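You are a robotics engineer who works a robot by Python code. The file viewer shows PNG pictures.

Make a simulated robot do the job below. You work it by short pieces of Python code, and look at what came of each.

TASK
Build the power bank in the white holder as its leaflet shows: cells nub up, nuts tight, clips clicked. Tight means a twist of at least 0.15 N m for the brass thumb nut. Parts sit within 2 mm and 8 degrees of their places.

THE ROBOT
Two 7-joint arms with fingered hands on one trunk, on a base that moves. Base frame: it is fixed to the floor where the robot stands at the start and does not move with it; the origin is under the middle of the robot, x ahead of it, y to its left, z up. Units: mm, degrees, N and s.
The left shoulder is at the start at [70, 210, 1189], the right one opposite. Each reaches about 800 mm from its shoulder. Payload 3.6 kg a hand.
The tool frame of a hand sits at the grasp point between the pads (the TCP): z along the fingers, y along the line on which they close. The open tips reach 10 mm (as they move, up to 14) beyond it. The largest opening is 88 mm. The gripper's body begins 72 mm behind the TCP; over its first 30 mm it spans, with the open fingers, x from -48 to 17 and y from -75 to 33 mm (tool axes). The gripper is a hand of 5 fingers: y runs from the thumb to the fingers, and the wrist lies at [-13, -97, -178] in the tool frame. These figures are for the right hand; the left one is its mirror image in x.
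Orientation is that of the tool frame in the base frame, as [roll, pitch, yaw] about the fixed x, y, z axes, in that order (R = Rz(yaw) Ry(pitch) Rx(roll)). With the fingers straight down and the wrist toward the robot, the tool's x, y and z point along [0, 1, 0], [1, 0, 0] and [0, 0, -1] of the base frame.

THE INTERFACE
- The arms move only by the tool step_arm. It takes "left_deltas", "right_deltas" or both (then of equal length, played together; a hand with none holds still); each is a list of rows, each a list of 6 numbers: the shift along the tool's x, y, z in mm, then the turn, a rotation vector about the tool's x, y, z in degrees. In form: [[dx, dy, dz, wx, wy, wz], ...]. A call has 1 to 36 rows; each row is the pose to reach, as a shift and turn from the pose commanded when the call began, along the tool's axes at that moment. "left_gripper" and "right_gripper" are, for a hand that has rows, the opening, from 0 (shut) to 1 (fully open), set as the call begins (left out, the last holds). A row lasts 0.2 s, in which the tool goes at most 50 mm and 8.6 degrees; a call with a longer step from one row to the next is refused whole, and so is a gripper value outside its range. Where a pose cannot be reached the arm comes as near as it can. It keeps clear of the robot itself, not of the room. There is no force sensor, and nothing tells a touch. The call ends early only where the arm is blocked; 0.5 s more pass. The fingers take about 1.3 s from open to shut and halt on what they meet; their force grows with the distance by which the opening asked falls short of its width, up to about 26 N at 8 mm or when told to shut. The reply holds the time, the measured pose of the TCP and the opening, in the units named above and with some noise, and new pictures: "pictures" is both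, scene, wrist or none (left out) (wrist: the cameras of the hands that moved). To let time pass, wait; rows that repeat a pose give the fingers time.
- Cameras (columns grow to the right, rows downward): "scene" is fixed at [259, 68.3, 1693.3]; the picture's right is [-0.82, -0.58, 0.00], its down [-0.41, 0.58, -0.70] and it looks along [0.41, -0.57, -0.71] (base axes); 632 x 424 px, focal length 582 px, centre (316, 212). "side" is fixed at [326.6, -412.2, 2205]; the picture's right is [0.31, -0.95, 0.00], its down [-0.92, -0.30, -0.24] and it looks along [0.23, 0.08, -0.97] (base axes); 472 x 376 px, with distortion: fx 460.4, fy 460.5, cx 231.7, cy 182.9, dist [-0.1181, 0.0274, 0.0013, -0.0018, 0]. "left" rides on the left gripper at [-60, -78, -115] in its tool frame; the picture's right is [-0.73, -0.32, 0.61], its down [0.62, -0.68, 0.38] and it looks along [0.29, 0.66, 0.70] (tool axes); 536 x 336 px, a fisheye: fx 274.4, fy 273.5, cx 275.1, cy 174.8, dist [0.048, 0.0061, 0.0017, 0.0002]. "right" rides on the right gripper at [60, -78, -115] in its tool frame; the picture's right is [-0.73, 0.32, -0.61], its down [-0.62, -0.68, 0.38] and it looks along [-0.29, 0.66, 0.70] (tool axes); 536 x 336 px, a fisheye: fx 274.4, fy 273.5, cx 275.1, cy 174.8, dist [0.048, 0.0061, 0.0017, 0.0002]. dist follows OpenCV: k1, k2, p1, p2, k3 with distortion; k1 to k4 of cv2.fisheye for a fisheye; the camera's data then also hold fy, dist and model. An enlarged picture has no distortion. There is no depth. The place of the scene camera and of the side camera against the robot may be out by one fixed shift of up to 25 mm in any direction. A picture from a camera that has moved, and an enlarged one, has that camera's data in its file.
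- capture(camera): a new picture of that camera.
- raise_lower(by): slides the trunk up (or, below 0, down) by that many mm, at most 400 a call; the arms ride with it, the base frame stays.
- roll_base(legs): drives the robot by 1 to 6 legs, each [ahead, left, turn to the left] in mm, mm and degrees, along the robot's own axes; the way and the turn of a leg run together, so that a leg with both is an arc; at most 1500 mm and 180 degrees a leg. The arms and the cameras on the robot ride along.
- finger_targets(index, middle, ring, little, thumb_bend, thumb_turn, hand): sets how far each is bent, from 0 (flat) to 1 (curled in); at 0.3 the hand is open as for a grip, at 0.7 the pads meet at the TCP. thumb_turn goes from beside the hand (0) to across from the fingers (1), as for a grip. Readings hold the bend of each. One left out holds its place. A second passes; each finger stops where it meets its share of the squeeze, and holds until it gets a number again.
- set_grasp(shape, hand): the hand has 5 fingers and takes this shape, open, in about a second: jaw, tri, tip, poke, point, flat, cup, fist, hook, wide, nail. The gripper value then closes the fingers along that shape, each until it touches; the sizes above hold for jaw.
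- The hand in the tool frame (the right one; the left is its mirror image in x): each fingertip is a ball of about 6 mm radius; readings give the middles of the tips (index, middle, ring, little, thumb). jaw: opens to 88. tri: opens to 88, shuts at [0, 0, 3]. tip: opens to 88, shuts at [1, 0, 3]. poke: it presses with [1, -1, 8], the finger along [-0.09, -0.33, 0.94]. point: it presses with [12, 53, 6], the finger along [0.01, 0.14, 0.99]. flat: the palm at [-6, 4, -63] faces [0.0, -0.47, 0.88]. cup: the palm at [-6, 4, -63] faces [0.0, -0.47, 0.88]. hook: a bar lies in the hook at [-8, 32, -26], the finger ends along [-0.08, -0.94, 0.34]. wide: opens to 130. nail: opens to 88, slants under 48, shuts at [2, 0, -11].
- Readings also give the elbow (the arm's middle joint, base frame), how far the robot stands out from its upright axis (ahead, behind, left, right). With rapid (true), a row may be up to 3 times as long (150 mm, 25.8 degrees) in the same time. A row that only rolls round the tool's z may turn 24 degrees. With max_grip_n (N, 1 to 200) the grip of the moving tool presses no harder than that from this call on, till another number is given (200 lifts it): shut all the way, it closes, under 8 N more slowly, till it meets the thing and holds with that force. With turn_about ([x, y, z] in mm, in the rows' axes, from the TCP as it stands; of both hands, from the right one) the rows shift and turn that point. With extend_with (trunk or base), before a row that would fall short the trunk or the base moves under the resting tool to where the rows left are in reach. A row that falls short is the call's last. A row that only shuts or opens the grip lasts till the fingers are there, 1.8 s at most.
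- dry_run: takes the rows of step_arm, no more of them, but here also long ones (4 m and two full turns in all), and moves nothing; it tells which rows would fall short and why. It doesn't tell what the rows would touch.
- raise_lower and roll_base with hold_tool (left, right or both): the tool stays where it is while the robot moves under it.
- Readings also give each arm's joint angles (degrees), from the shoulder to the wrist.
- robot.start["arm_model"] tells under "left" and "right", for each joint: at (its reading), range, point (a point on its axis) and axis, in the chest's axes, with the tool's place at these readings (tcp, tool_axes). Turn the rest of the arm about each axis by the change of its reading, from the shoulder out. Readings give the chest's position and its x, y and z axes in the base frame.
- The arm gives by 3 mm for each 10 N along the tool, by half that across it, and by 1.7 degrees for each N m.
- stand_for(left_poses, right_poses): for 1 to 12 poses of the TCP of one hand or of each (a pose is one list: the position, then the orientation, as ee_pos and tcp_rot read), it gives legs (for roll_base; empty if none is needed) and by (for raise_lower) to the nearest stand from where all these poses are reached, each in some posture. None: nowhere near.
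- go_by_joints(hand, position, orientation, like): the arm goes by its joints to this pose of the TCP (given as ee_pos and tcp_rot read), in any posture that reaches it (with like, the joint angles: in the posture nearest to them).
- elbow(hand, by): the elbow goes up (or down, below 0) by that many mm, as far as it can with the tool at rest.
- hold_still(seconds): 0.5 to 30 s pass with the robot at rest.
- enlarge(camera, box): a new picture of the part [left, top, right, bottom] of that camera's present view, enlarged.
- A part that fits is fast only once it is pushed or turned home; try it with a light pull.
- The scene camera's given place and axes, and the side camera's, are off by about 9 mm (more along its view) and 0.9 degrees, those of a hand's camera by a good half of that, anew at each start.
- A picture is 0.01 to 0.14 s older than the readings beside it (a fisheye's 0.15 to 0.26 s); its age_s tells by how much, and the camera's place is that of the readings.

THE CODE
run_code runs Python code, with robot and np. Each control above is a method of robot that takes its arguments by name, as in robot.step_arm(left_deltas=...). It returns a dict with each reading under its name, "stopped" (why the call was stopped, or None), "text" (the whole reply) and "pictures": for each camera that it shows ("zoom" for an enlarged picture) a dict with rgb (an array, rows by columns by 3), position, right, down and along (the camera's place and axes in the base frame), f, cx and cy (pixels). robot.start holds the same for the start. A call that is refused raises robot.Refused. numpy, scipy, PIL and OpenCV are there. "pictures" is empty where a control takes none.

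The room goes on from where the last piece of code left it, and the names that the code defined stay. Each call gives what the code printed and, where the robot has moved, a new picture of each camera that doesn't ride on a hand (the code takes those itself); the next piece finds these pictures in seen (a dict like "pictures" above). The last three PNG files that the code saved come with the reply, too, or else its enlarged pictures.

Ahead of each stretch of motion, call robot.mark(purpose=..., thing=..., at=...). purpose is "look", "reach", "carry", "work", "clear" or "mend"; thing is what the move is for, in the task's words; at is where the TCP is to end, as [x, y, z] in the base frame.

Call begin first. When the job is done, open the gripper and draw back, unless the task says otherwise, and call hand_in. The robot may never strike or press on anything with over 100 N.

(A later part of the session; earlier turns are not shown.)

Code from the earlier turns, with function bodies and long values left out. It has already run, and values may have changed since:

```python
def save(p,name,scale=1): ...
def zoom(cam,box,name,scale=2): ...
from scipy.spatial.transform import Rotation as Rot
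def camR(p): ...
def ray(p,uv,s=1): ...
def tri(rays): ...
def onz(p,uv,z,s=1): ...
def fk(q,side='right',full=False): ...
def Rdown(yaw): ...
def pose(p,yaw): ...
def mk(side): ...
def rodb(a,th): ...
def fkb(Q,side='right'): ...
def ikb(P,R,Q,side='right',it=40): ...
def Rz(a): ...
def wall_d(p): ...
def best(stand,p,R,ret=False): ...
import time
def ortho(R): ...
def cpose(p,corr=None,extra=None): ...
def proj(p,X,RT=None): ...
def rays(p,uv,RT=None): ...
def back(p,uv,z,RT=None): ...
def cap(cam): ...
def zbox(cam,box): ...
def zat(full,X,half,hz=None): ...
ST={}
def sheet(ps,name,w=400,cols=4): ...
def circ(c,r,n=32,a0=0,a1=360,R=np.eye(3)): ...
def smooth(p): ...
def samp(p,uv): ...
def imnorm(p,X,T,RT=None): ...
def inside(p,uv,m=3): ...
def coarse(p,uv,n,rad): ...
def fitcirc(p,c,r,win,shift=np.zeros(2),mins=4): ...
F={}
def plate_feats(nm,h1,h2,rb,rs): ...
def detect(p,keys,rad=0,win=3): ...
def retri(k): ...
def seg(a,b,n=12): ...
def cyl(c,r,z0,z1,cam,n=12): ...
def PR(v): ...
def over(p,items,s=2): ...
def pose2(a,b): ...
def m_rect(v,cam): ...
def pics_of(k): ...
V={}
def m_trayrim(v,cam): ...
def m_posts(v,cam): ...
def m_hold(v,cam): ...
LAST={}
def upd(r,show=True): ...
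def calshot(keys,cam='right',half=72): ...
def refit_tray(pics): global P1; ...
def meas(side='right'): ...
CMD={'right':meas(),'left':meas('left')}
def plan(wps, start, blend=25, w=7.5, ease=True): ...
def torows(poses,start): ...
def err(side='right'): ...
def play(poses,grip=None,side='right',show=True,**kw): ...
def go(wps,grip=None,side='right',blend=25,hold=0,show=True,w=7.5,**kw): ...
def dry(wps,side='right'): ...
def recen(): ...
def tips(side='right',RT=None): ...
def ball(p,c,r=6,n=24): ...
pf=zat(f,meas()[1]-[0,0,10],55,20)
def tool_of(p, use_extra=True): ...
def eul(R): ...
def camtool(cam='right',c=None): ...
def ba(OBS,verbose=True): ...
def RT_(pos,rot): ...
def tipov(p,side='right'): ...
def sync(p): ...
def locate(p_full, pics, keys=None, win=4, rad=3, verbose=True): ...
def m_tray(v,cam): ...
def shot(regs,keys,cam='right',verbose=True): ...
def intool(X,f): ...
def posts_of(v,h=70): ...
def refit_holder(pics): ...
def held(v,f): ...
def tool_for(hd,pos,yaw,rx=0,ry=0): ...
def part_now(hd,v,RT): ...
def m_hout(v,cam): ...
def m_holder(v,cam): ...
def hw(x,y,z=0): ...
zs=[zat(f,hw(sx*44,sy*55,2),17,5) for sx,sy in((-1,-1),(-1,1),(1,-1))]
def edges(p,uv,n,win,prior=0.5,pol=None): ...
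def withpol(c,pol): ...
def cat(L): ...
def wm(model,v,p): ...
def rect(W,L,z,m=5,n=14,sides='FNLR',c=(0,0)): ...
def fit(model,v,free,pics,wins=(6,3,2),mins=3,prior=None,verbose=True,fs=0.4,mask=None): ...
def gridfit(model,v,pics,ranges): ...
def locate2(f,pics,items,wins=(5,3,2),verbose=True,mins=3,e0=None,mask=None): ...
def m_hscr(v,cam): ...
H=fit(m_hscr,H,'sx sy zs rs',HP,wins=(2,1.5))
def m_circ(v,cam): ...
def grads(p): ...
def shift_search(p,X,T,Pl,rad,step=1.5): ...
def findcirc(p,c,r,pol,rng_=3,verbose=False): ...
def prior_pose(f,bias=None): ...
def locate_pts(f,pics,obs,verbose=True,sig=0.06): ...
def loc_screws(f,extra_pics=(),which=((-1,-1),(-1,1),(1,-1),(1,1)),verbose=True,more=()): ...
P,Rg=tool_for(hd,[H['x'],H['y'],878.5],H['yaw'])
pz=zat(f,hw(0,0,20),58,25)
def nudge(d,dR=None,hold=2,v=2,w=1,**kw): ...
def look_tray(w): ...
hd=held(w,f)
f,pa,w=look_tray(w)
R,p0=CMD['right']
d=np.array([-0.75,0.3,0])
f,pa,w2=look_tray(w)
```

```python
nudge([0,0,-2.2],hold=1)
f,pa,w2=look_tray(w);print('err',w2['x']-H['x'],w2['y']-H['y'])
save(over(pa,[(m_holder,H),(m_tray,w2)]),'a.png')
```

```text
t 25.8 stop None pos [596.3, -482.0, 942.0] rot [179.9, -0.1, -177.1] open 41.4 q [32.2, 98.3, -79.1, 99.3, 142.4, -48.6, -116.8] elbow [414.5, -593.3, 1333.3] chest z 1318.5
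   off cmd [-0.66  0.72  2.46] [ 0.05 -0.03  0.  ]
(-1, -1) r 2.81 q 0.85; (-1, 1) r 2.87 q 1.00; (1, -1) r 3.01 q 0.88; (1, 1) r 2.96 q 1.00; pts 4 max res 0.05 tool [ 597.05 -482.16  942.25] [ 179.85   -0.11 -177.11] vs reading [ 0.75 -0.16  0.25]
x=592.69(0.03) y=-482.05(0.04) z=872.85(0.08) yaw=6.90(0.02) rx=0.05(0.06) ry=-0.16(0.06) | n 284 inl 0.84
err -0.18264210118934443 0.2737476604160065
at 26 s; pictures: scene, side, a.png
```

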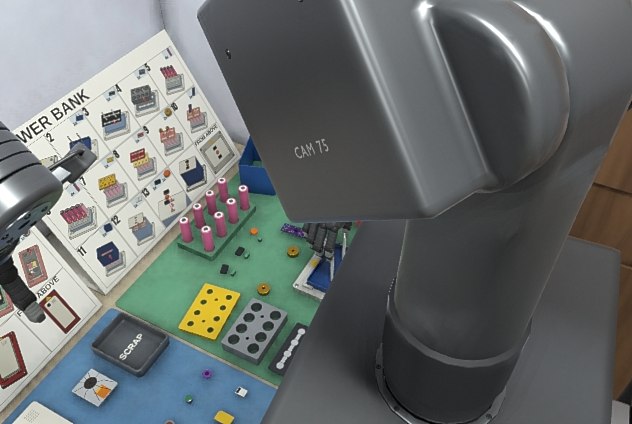

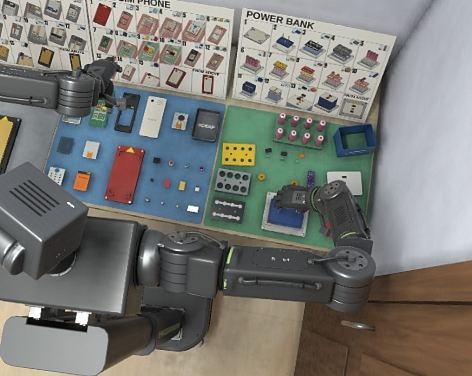

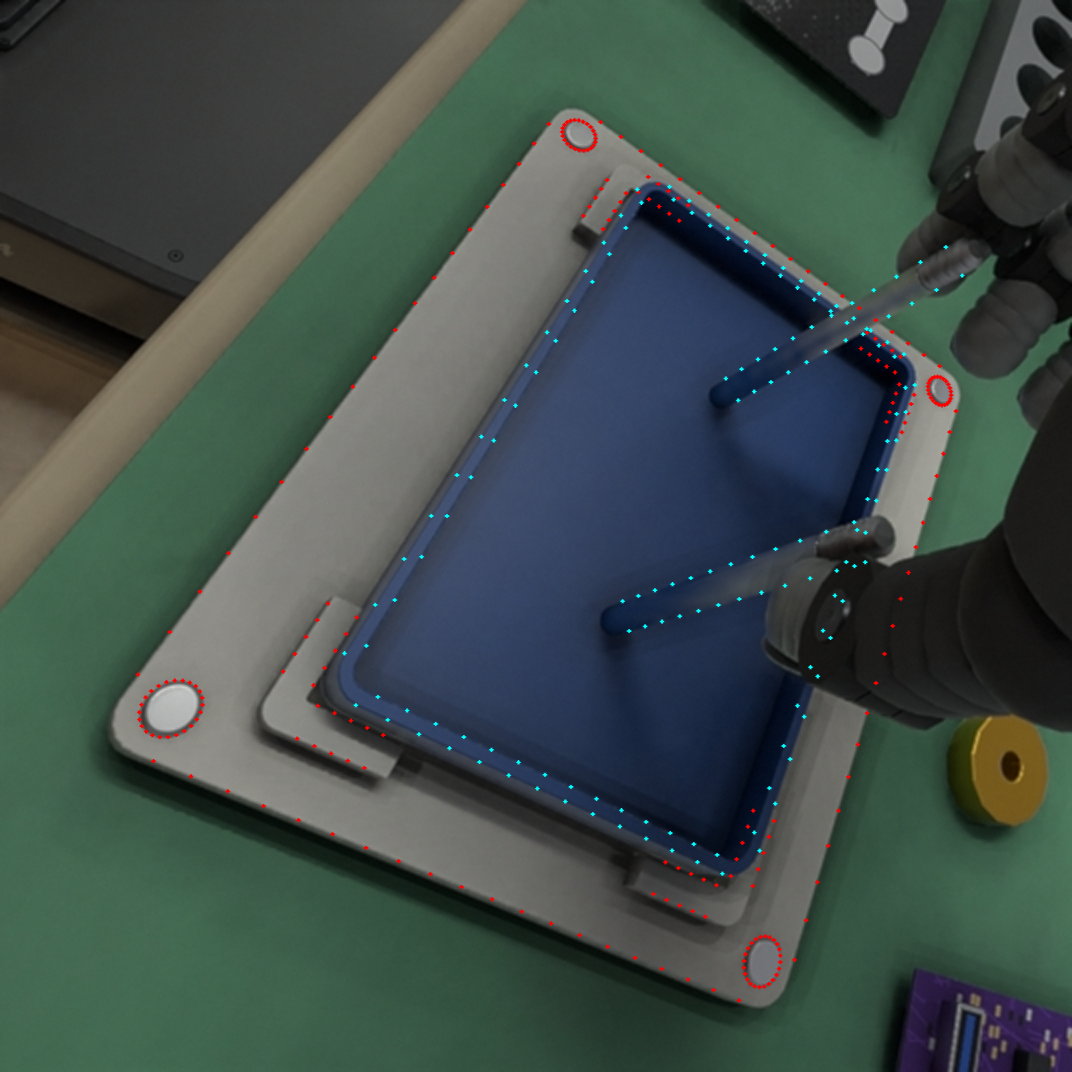

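```python
TRAY=dict(w2);TRAY.update(rx=0,ry=0)
def m_plate(v,cam):
    L=[rect(v['W'],v['L'],0,m=5,n=14)]
    for sy in(1,-1): L.append(circ((0,23*sy,0),v['rh'],16))
    if v.get('rb'):
        for sx in(1,-1):
            for j in range(4): L.append(circ((18*sx,(1.5-j)*23,v.get('zb',0)),v['rb'],16))
    return cat(L)
for nm,k,rb in(('yellow','y',5.3),('grey','g',9.25),('black','b',0),('red','r',0)):
    v=pose2(F[k+'h1'][0],F[k+'h2'][0]);v.update(W=67.2 if rb else 66.2,L=97.2 if rb else 96.2,rh=2.9,rb=rb)
    ps=pics_of(nm)+[ST[q,nm] for q in('right1','right3') if (q,nm) in ST];print(nm,end=' ')
    V[nm]=fit(m_plate,v,'x y z yaw W L rh'+(' rb' if rb else ''),ps,wins=(3,2))
robot.mark(purpose='clear',thing='blue base tray',at=[597,-482,970])
nudge([0,0,2.4],hold=0)
upd(robot.set_grasp(shape='wide',hand='right'));print(LAST['right_fingertips'])
b=V['black'];Rg=Rdown(b['yaw']+90);pg=np.array([b['x'],b['y'],0])+Rg[:,0]*4
CMD['right']=meas()
wps=[(CMD['right'][1]+[0,0,25],None,25),([pg[0]+8,pg[1]-50,960],Rg,40),([pg[0],pg[1],895],Rg,25)]
dry(wps+[([pg[0],pg[1],870],Rg,25),([pg[0],pg[1],975],Rg,25),([597,-482,975],Rg,45)])
```

```text
yellow x=724.92(0.01) y=-295.56(0.01) z=869.00(0.02) yaw=15.05(0.01) W=67.39(0.03) L=97.43(0.03) rh=2.92(0.01) rb=5.37(0.01) | n 1296 inl 1.00
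grey x=635.88(0.01) y=-305.84(0.01) z=882.04(0.02) yaw=7.75(0.01) W=67.37(0.03) L=97.40(0.03) rh=2.90(0.01) rb=9.35(0.01) | n 1296 inl 1.00
black x=552.14(0.02) y=-315.87(0.01) z=869.63(0.04) yaw=7.06(0.03) W=66.17(0.04) L=96.26(0.03) rh=2.86(0.02) | n 508 inl 0.80
red x=600.69(0.03) y=-650.95(0.03) z=870.33(0.05) yaw=4.81(0.03) W=66.26(0.04) L=96.34(0.04) rh=2.96(0.02) | n 343 inl 0.97
t 26.8 stop None pos [597.5, -481.6, 943.3] rot [179.9, -0.1, -177.1] open 41.4 q [32.3, 98.5, -78.9, 99.6, 142.2, -48.6, -116.5] elbow [411.7, -594.6, 1334.6] chest z 1317.2
   off cmd [0.54 1.12 1.36] [ 0.05 -0.03  0.  ]
t 27.7 stop None pos [597.3, -482.1, 943.3] rot [180.0, -0.1, -177.1] open 126.5 q [32.3, 98.5, -79.0, 99.6, 142.2, -48.6, -116.6] elbow [411.7, -594.6, 1334.6] chest z 1317.3
[[5.1, 69.6, -11.2], [-9.3, 68.6, -8.5], [-23.0, 68.2, -12.9], [-40.3, 62.8, -29.2], [-0.5, -68.7, -10.9]]
every row is in reach
right fingertips at the last pose, as now bent (base frame): [[583.0, -414.0, 986.0], [597.0, -413.0, 984.0], [610.0, -411.0, 987.0], [628.0, -414.0, 1004.0], [606.0, -550.0, 986.0]]
at 28 s; pictures: scene, side
```

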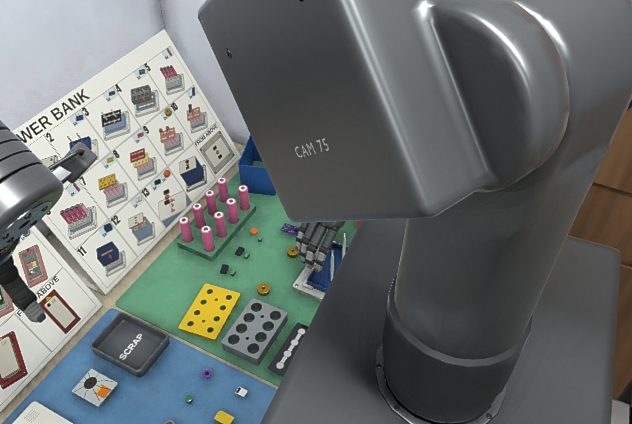

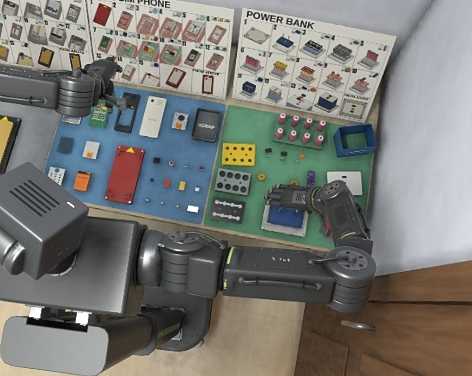

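```python
robot.mark(purpose='reach',thing='black contact plate',at=[float(pg[0]),float(pg[1]),870])
go([([597,-482,975],None,25),([560,-385,970],Rg,42),([pg[0],pg[1],925],Rg,35),([pg[0],pg[1],888],Rg,18)],grip=0.83,blend=18,hold=2)
print(LAST['right_fingertips'])
def look_part(model,v,half=62,hz=5,free='x y z yaw',others=(),wins=(4,3,2),rad=4,verbose=True):
    # locate the camera on a part that lies at its mapped place
    time.sleep(0.3);f=cap('right');prior_pose(f);c=np.array([v['x'],v['y'],v['z']]);p=zat(f,c,half,hz);p['extra']=f['extra']
    d=np.linalg.norm(c-p['position']);D=shift_search(p,*wm(model,v,p),rad*p['f']/d)
    e=f['extra'].copy();e[3:5]-=D/p['f']*((c-cpose(p)[1])@cpose(p)[0])[2]
    locate2(f,[p],[(model,v)]+list(others),e0=e,wins=wins,verbose=verbose);return f,p
f,p=look_part(m_plate,b)
save(over(p,[tipov(p),(m_plate,b)]),'a.png');save(f,'b.png',2)
```

```text
t 30.0 stop None pos [545.1, -315.5, 888.5] rot [179.7, 0.0, -173.1] open 108.9 q [22.3, 84.3, -74.6, 119.7, 102.4, -28.0, -77.1] elbow [444.9, -582.9, 1267.0] chest z 1317.1
   off cmd [-3.07  0.87  0.5 ] [ 0.3   0.04 -0.16]
[[5.1, 58.6, -4.5], [-9.2, 59.3, -3.1], [-23.3, 60.1, -6.0], [-36.0, 56.9, -23.4], [0.5, -60.3, -4.4]]
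located n 71 inl 0.68 tool [ 546.2  -316.01  888.85] [ 179.87   -0.05 -172.99] vs reading [ 1.1  -0.51  0.35]
at 30 s; pictures: scene, side, a.png, b.png
```

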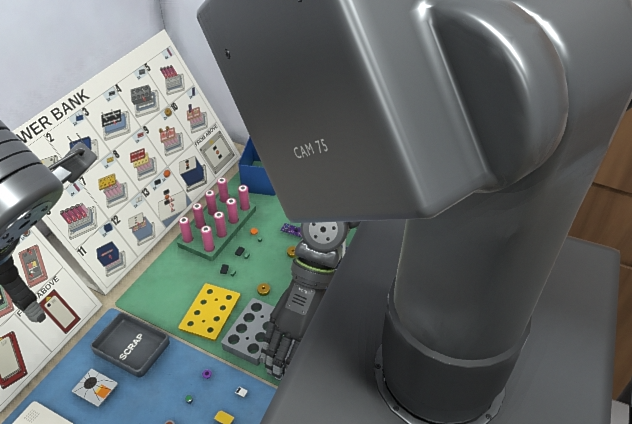

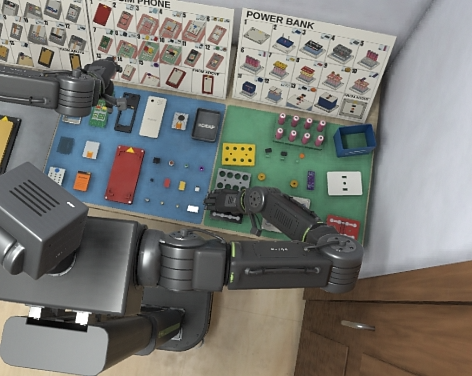

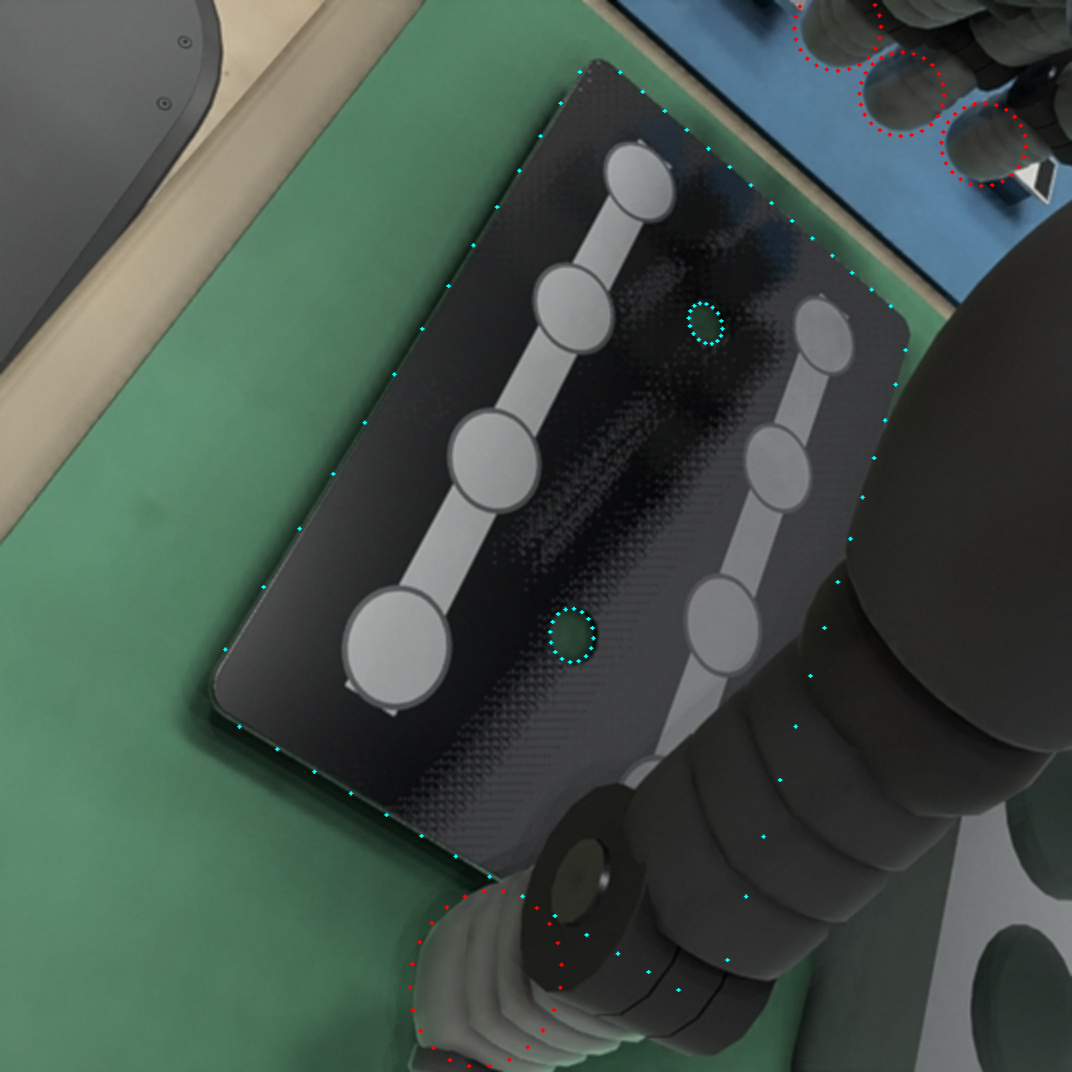

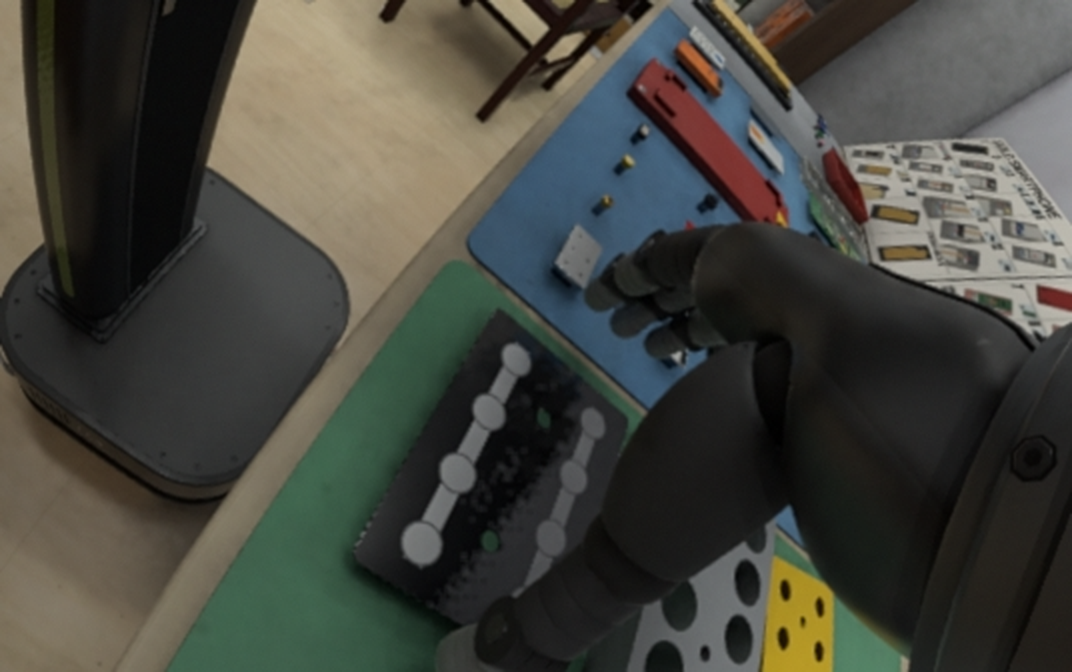

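```python
sync(f);pg=np.array([b['x'],b['y'],868.4])+Rg[:,0]*4+Rg[:,1]*0.3
go([(pg+[0,0,6],Rg,10),(pg,Rg,4)],blend=2,hold=1,grip=0.81)
print(LAST['right_fingertips'])
f,p=look_part(m_plate,b)
print(intool([b['x'],b['y'],b['z']-0.8],f))
save(over(p,[tipov(p),(m_plate,b)]),'a.png')
```

```text
t 31.2 stop None pos [549.0, -315.7, 869.3] rot [180.0, 0.3, -172.8] open 104.5 q [21.4, 81.4, -75.1, 116.1, 102.0, -27.3, -78.6] elbow [448.3, -578.2, 1253.7] chest z 1317.1
   off cmd [0.87 0.37 0.9 ] [ 0.04 -0.3   0.14]
[[4.9, 59.1, -3.3], [-9.2, 58.0, -1.5], [-22.7, 58.4, -5.5], [-36.7, 55.6, -21.2], [0.5, -57.4, -3.2]]
located n 64 inl 0.62 tool [ 549.07 -316.42  868.53] [-179.92    0.19 -172.93] vs reading [ 0.07 -0.72 -0.77]
[[-3.12  0.16 -0.3 ]]
at 31 s; pictures: scene, side, a.png
```

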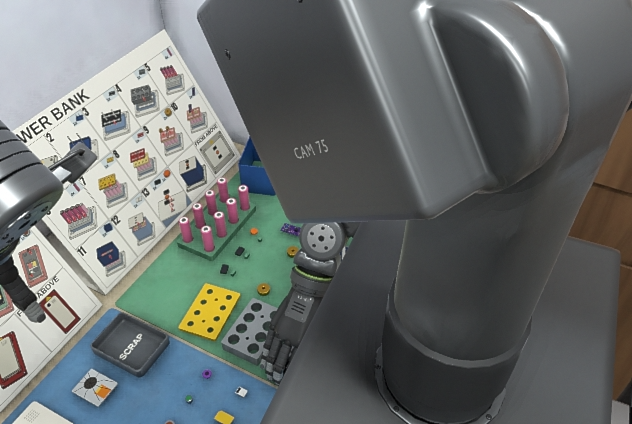

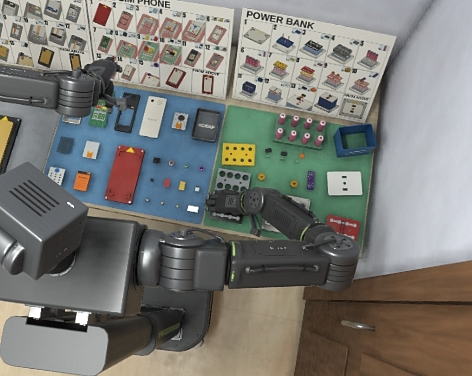

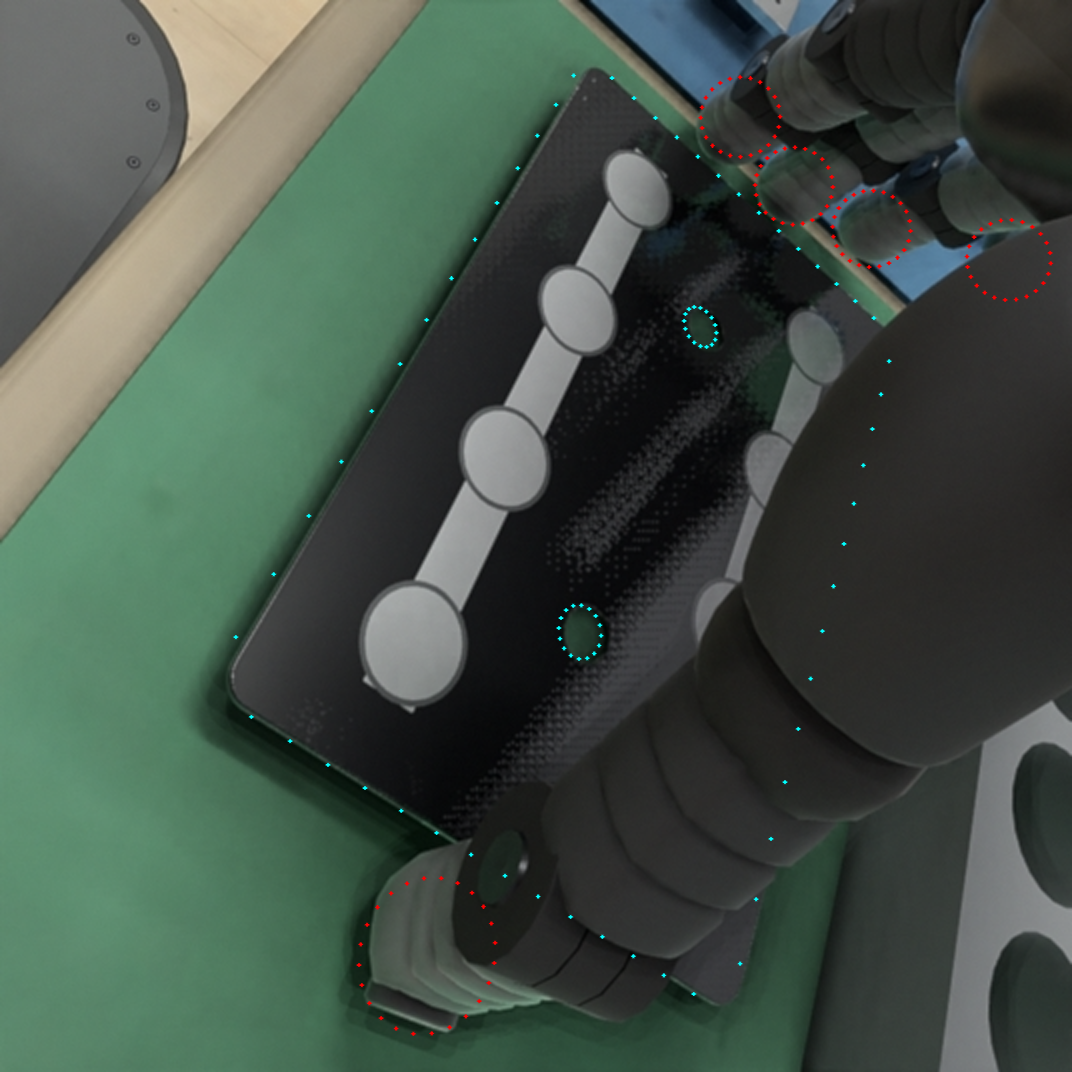

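```python
def m_pads(v,cam):
    L=[withpol(circ((18*sx,(1.5-j)*23,v['zb']),v['rp'],20),-1) for sx in(1,-1) for j in range(4)]
    return cat(L)
def m_holes(v,cam): return cat([circ((0,23*sy,0),v['rh'],16) for sy in(1,-1)])
def m_pcb(v,cam): return cat([m_pads(v,cam),m_holes(v,cam)])
for nm in('black','red'):
    v=V[nm];v.update(zb=0.5,rp=5.5);ps=pics_of(nm)+[ST[q,nm] for q in('right1','right3') if (q,nm) in ST]
    V[nm]=fit(m_pcb,v,'x y z yaw zb rp',ps,wins=(2,1.5))
b=V['black'];locate2(f,[p],[(m_pcb,b)],e0=f['extra'],wins=(4,2,2));print(intool([b['x'],b['y'],b['z']-0.8],f))
sync(f)
go([(CMD['right'][1],None,5)],grip=0.66,max_grip_n=10);print(LAST['right_fingertips'])
robot.mark(purpose='carry',thing='black contact plate',at=[590,-482,915])
nudge([0,0,16],v=6,hold=2)
hd=held(b,f)
def look_held(model,v,hd,half=62,hz=5,rad=4,free='x y z yaw rx ry',wins=(4,3,2,1.5),f=None,prior=None):
    if f is None: time.sleep(0.3);f=cap('right');prior_pose(f)
    w=part_now(hd,v,tool_of(f));c=np.array([w['x'],w['y'],w['z']]);p=zat(f,c,half,hz);p['extra']=f['extra']
    d=np.linalg.norm(c-p['position']);D=shift_search(p,*wm(model,w,p),rad*p['f']/d)
    R,t=cpose(p);c2=c+R@np.r_[D/p['f']*((c-t)@R)[2],0];w.update(x=c2[0],y=c2[1],z=c2[2])
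    w=fit(model,w,free,[p],wins=wins,prior=prior);return f,p,w
f,p,w=look_held(m_pcb,b,hd);hd=held(w,f);print(hd[1],LAST['right_fingertips'])
save(over(p,[tipov(p),(m_pcb,w),(m_plate,w)]),'a.png')
```

```text
x=552.11(0.01) y=-315.87(0.01) z=869.36(0.05) yaw=7.06(0.01) zb=0.73(0.05) rp=5.57(0.01) | n 1121 inl 0.73
x=600.69(0.02) y=-650.95(0.02) z=870.48(0.04) yaw=4.82(0.02) zb=0.13(0.03) rp=5.48(0.01) | n 765 inl 0.86
located n 151 inl 0.67 tool [ 548.13 -316.71  868.82] [-179.9     0.16 -172.86] vs reading [-0.87 -1.01 -0.48]
[[-4.06  0.34  0.27]]
t 32.6 stop None pos [549.9, -316.8, 870.5] rot [180.0, 0.4, -172.8] open 91.8 q [21.5, 81.6, -75.0, 116.3, 102.0, -27.4, -78.5] elbow [446.4, -580.3, 1253.7] chest z 1317.1
   off cmd [ 1.77 -0.09  1.68] [ 0.13 -0.23  0.06]
[[5.1, 51.8, 0.8], [-9.6, 52.1, 2.6], [-22.7, 52.0, -1.1], [-36.8, 45.8, -15.0], [0.5, -52.6, 0.2]]
t 34.0 stop None pos [550.2, -315.3, 884.2] rot [180.0, 0.4, -172.8] open 81.1 q [22.1, 83.4, -74.4, 118.8, 101.1, -28.0, -76.4] elbow [447.0, -586.1, 1261.8] chest z 1317.1
   off cmd [ 2.07  1.41 -0.62] [ 0.13 -0.23  0.06]
x=548.20(0.11) y=-313.34(0.19) z=882.61(0.26) yaw=8.13(0.09) rx=1.31(0.16) ry=1.12(0.19) | n 47 inl 0.45
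[1.26 1.85 1.18] [[4.5, 46.7, 3.2], [-8.4, 48.5, 3.1], [-23.4, 49.3, 1.2], [-35.8, 43.6, -14.2], [-0.4, -48.3, 2.2]]
at 34 s; pictures: scene, side, a.png
```

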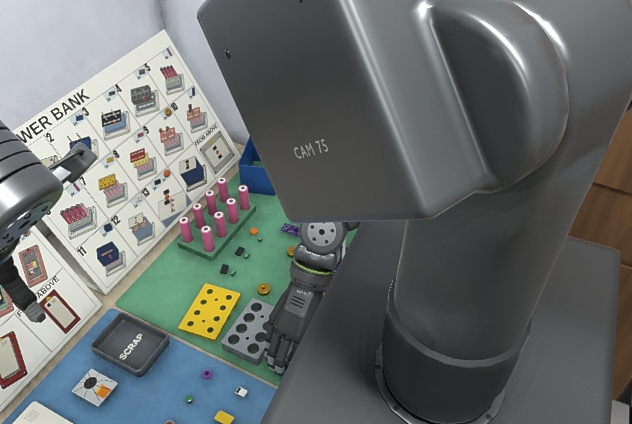

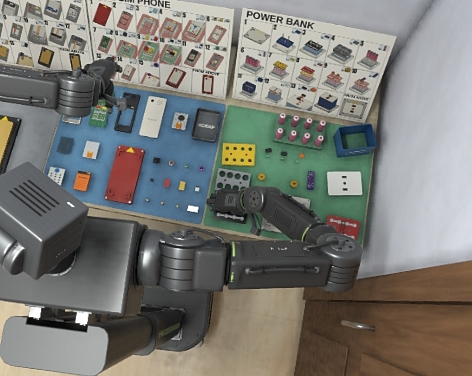

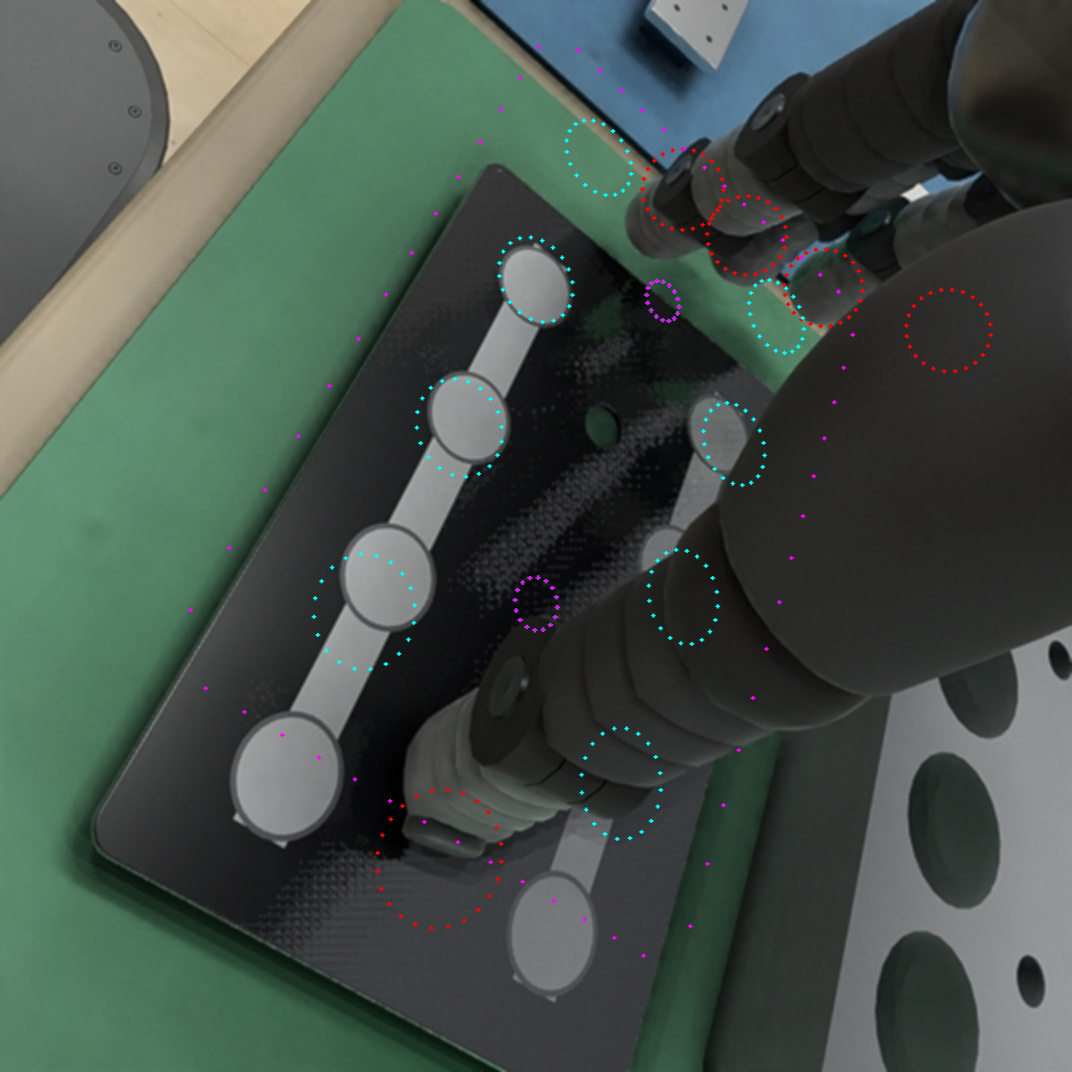

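```python
f=cap('right');prior_pose(f);g=V['grey'];pgq=zat(f,[g['x'],g['y'],g['z']],62,5);p=zat(f,[b['x'],b['y']-8,b['z']],66,5)
locate2(f,[pgq],[(m_plate,g)],wins=(8,5,3,2));p['extra']=f['extra']
w=gridfit(m_pcb,b,[p],dict(x=np.arange(-6,6.1,1),y=np.arange(-18,6.1,1),yaw=np.arange(-6,6.1,2)))
w=fit(m_pcb,w,'x y z yaw rx ry',[p],wins=(6,4,2,1.5))
fd=cap('side');pd=zat(fd,[b['x'],b['y'],b['z']],80,20)
save(over(p,[tipov(p),(m_pcb,w),(m_plate,w)]),'a.png');save(over(pd,[(m_plate,w)]),'b.png')
```

```text
located n 138 inl 1.00 tool [ 549.24 -316.02  883.13] [-179.82    0.23 -172.88] vs reading [-0.96 -0.72 -1.07]
x=554.82(0.04) y=-326.87(0.05) z=869.21(0.08) yaw=7.90(0.05) rx=-0.08(0.08) ry=-0.06(0.11) | n 149 inl 0.69
at 34 s; pictures: a.png, b.png
```

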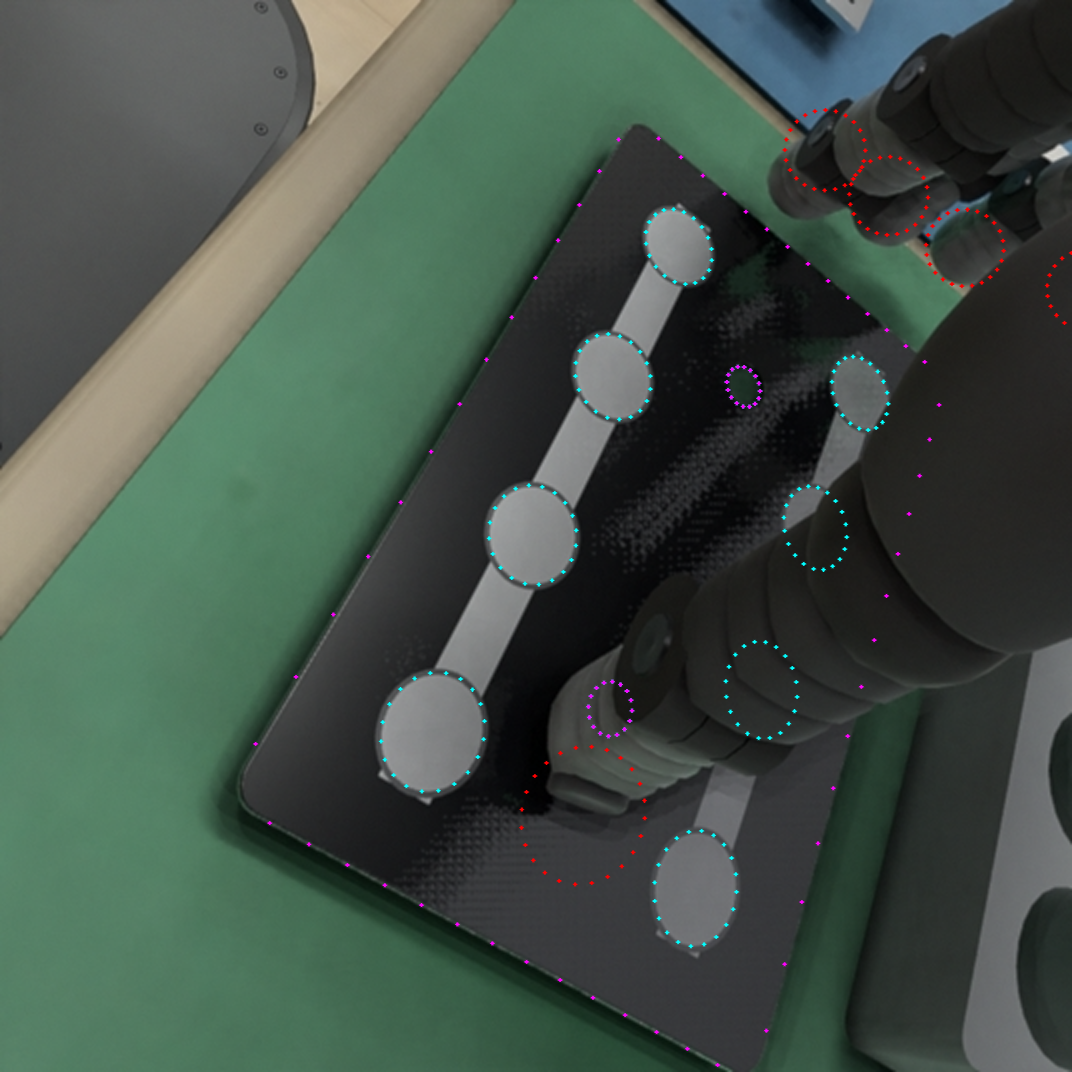

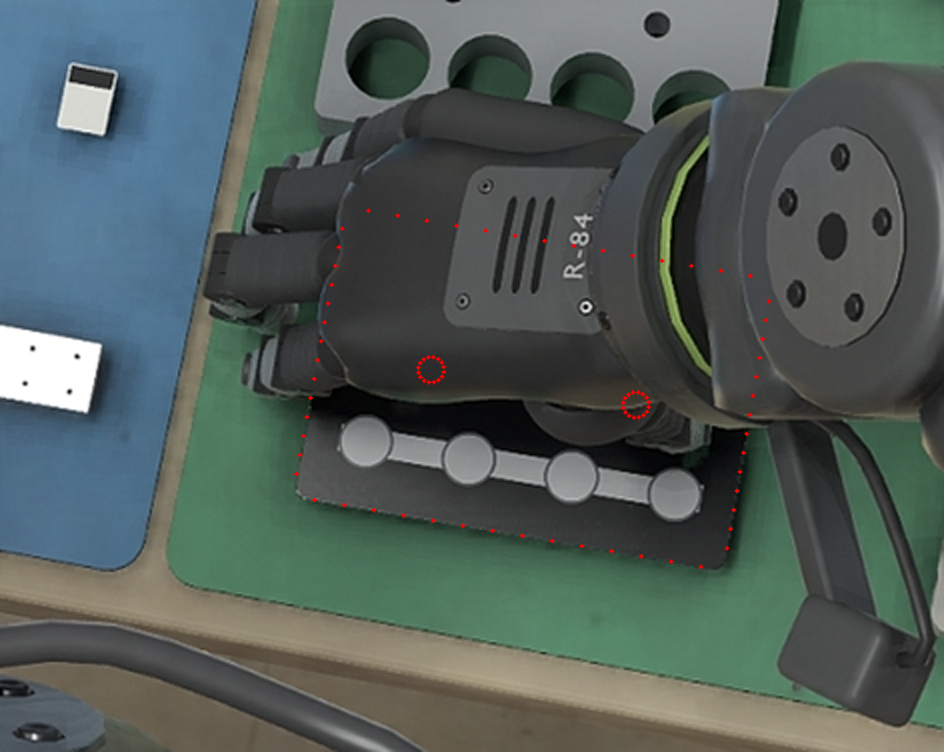

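```python
V['black']=dict(w,rx=0,ry=0);b=V['black']
def tool_plane(p,uv,x,s=1):
    t,d=rays(p,(np.array(uv,float)+.5)/s-.5,camtool());return t+d[0]*(x-t[0])/d[0][0]
print('DIP',tool_plane(pf,(737,128),11,2),'PIP',tool_plane(pf,(840,52),11.5,2),'thumb IP',tool_plane(pf,(533,757),7.5,2))
for uv in [(712,160),(757,93),(778,118),(808,85),(868,10),(888,40)]: print(uv,tool_plane(pf,uv,10.5,2))
print(LAST['right_bend'])
fs=cap('scene');ps=zat(fs,[552,-285,890],45,30);save(over(ps,[tipov(ps)]),'a.png')
Rt,tt=PR(V['grey']);Rb,tb=PR(b)
for y in(-30,-10,10,30): print(y,Rt.T@(Rb@np.array([33.1,y,0])+tb-tt))
```

```text
DIP [11.   43.52 -8.37] PIP [ 11.5   44.26 -27.97] thumb IP [  7.5  -42.68 -15.73]
(712, 160) [10.5  40.14 -4.18]
(757, 93) [10.5  51.57 -8.53]
(778, 118) [ 10.5  39.8 -17.4]
(808, 85) [ 10.5   43.53 -21.55]
(868, 10) [ 10.5   53.63 -28.97]
(888, 40) [ 10.5   41.38 -35.87]
[0.33, 0.31, 0.31, 0.35, 0.34, 0.97]
-30 [-49.97 -39.81 -12.83]
-10 [-50.03 -19.81 -12.83]
10 [-50.08   0.19 -12.83]
30 [-50.13  20.19 -12.83]
at 34 s; pictures: a.png
```

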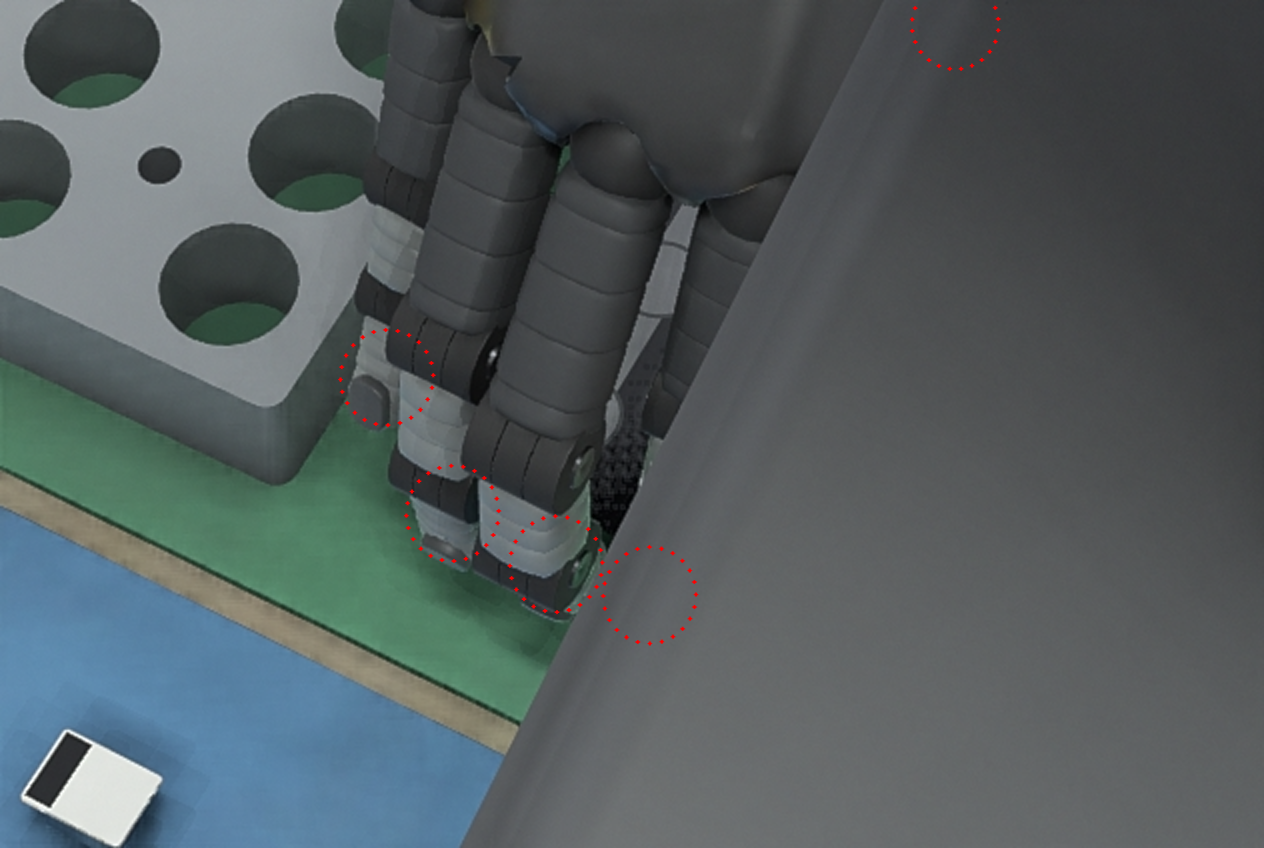

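```python
def tilt(R,bx=0,by=0): return R@Rot.from_rotvec(np.radians([bx,by,0])).as_matrix()
sync(f);Rg=tilt(Rdown(b['yaw']+90),-1.0,-4);pg=np.array([b['x'],b['y'],868.3])+Rdown(b['yaw']+90)[:,0]*1.5
robot.mark(purpose='mend',thing='black contact plate',at=pg.tolist())
go([(pg+[0,0,14],Rg,5)],grip=0.80,max_grip_n=5,hold=1)
go([(pg,Rg,5)],hold=2);print(LAST['right_fingertips'],LAST['right_bend'])
f,p=look_part(m_pcb,b)
print(tips('right',tool_of(f)));print(intool([b['x'],b['y'],b['z']-0.8],f))
save(over(p,[tipov(p),(m_pcb,b),(m_plate,b)]),'a.png')
```

```text
t 35.3 stop None pos [554.6, -328.6, 883.5] rot [178.7, 4.0, -172.0] open 104.0 q [20.0, 85.4, -74.0, 117.7, 109.8, -24.8, -89.1] elbow [441.1, -588.6, 1270.5] chest z 1317.1
   off cmd [ 1.26 -1.53  1.2 ] [0.29 0.04 0.15]
t 36.6 stop None pos [553.7, -326.9, 869.6] rot [178.8, 3.9, -172.0] open 104.0 q [19.2, 83.3, -74.3, 115.4, 110.0, -24.3, -90.4] elbow [441.8, -583.3, 1261.3] chest z 1317.1
   off cmd [0.36 0.17 1.3 ] [0.18 0.13 0.15]
[[5.4, 56.4, -1.6], [-9.0, 57.2, -1.9], [-22.6, 58.2, -3.6], [-34.8, 53.7, -20.1], [-0.2, -57.9, -3.2]] [0.25, 0.25, 0.23, 0.22, 0.02, 0.99]
located n 152 inl 0.64 tool [ 552.71 -327.09  869.45] [ 178.84    3.85 -171.94] vs reading [-0.99 -0.19 -0.15]
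[[ 539.3  -272.07  871.83]
 [ 553.39 -269.28  873.11]
 [ 566.58 -266.44  875.74]
 [ 578.22 -269.67  892.92]
 [ 560.9  -384.47  871.49]]
[[-2.05 -0.09  1.18]]
at 37 s; pictures: scene, side, a.png
```

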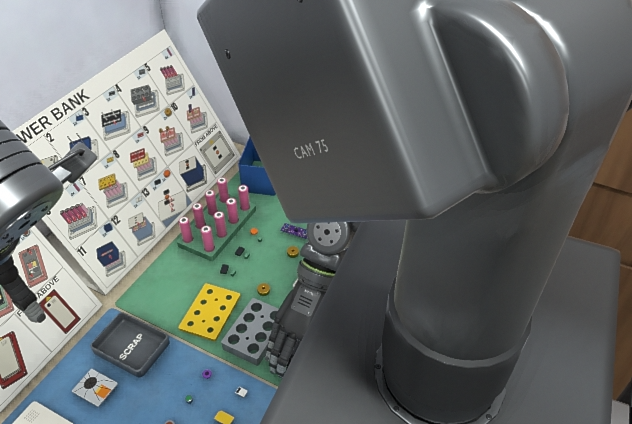

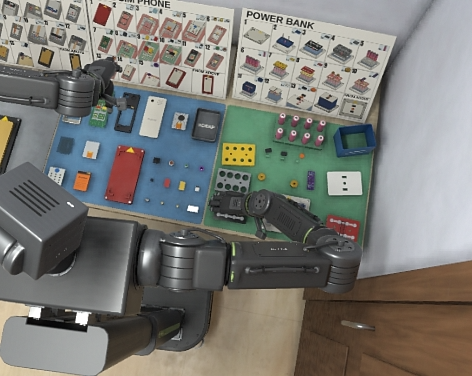

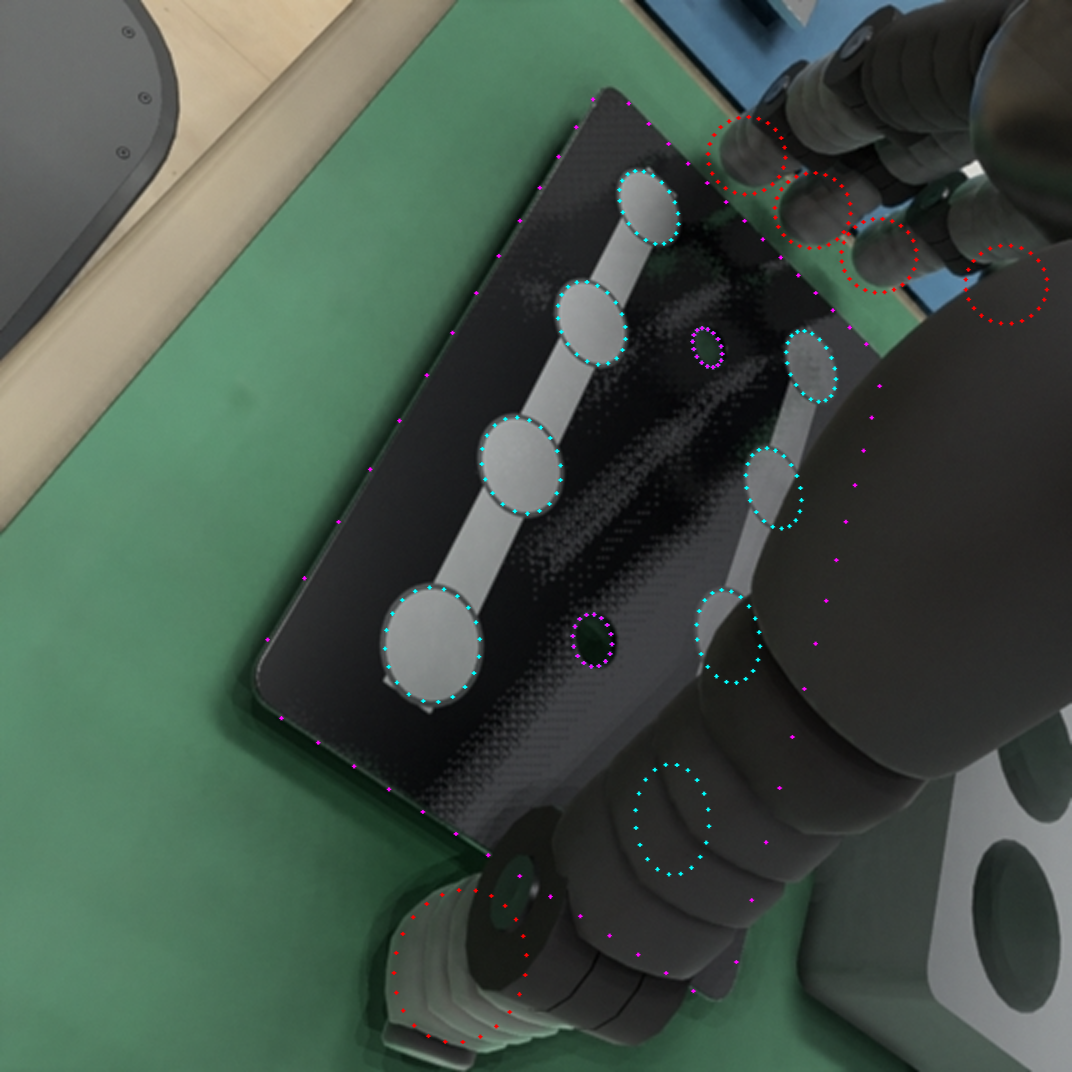

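```python
nudge([0,0,-1.5],hold=0)
upd(robot.finger_targets(index=0.37,middle=0.37,thumb_bend=0.37,hand='right'));print(LAST['right_fingertips'],LAST['right_bend'])
time.sleep(0.5);f=cap('right');prior_pose(f);g=V['grey'];pgq=zat(f,[g['x']-15,g['y'],g['z']],55,5);locate2(f,[pgq],[(m_plate,g)],wins=(8,5,3,2))
p=zat(f,[b['x'],b['y'],b['z']],66,5);p['extra']=f['extra'];w=fit(m_pcb,b,'x y z yaw rx ry',[p],wins=(8,5,3,2))
print(tips('right',tool_of(f)));hd=held(w,f);print(hd[1])
p2=zat(f,tips('right',tool_of(f))[1],20,8);p3=zat(f,tips('right',tool_of(f))[4],20,8);p2['extra']=p3['extra']=f['extra']
save(over(p,[tipov(p),(m_pcb,w),(m_plate,w)]),'a.png');sheet([p2,p3],'b.png',800,2)
```

```text
t 37.1 stop None pos [553.0, -327.6, 867.9] rot [178.8, 3.9, -172.0] open 104.0 q [19.1, 83.1, -74.3, 115.1, 110.3, -24.2, -90.9] elbow [443.1, -585.1, 1259.9] chest z 1317.1
   off cmd [-0.34 -0.53  1.1 ] [0.18 0.13 0.15]
t 38.3 stop None pos [552.9, -327.6, 868.2] rot [178.8, 4.0, -172.0] open 92.4 q [19.1, 83.1, -74.3, 115.1, 110.2, -24.2, -90.7] elbow [445.6, -585.9, 1261.0] chest z 1317.1
[[5.6, 52.6, 0.3], [-10.2, 52.7, -0.3], [-22.6, 58.2, -3.6], [-35.8, 56.6, -21.9], [-3.5, -54.1, -1.1]] [0.29, 0.28, 0.23, 0.17, 0.14, 1.0]
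located n 112 inl 0.97 tool [ 552.57 -327.31  868.08] [ 178.89    3.88 -171.93] vs reading [-0.33  0.29 -0.12]
x=554.74(0.07) y=-326.47(0.12) z=869.29(0.15) yaw=7.91(0.06) rx=0.13(0.12) ry=-0.14(0.11) | n 152 inl 0.74
[[ 539.61 -276.02  868.41]
 [ 555.17 -273.73  870.08]
 [ 566.43 -266.64  874.32]
 [ 578.52 -266.9   893.44]
 [ 563.62 -380.39  868.37]]
[-2.34  0.54 -1.05]
at 38 s; pictures: scene, side, a.png, b.png
```

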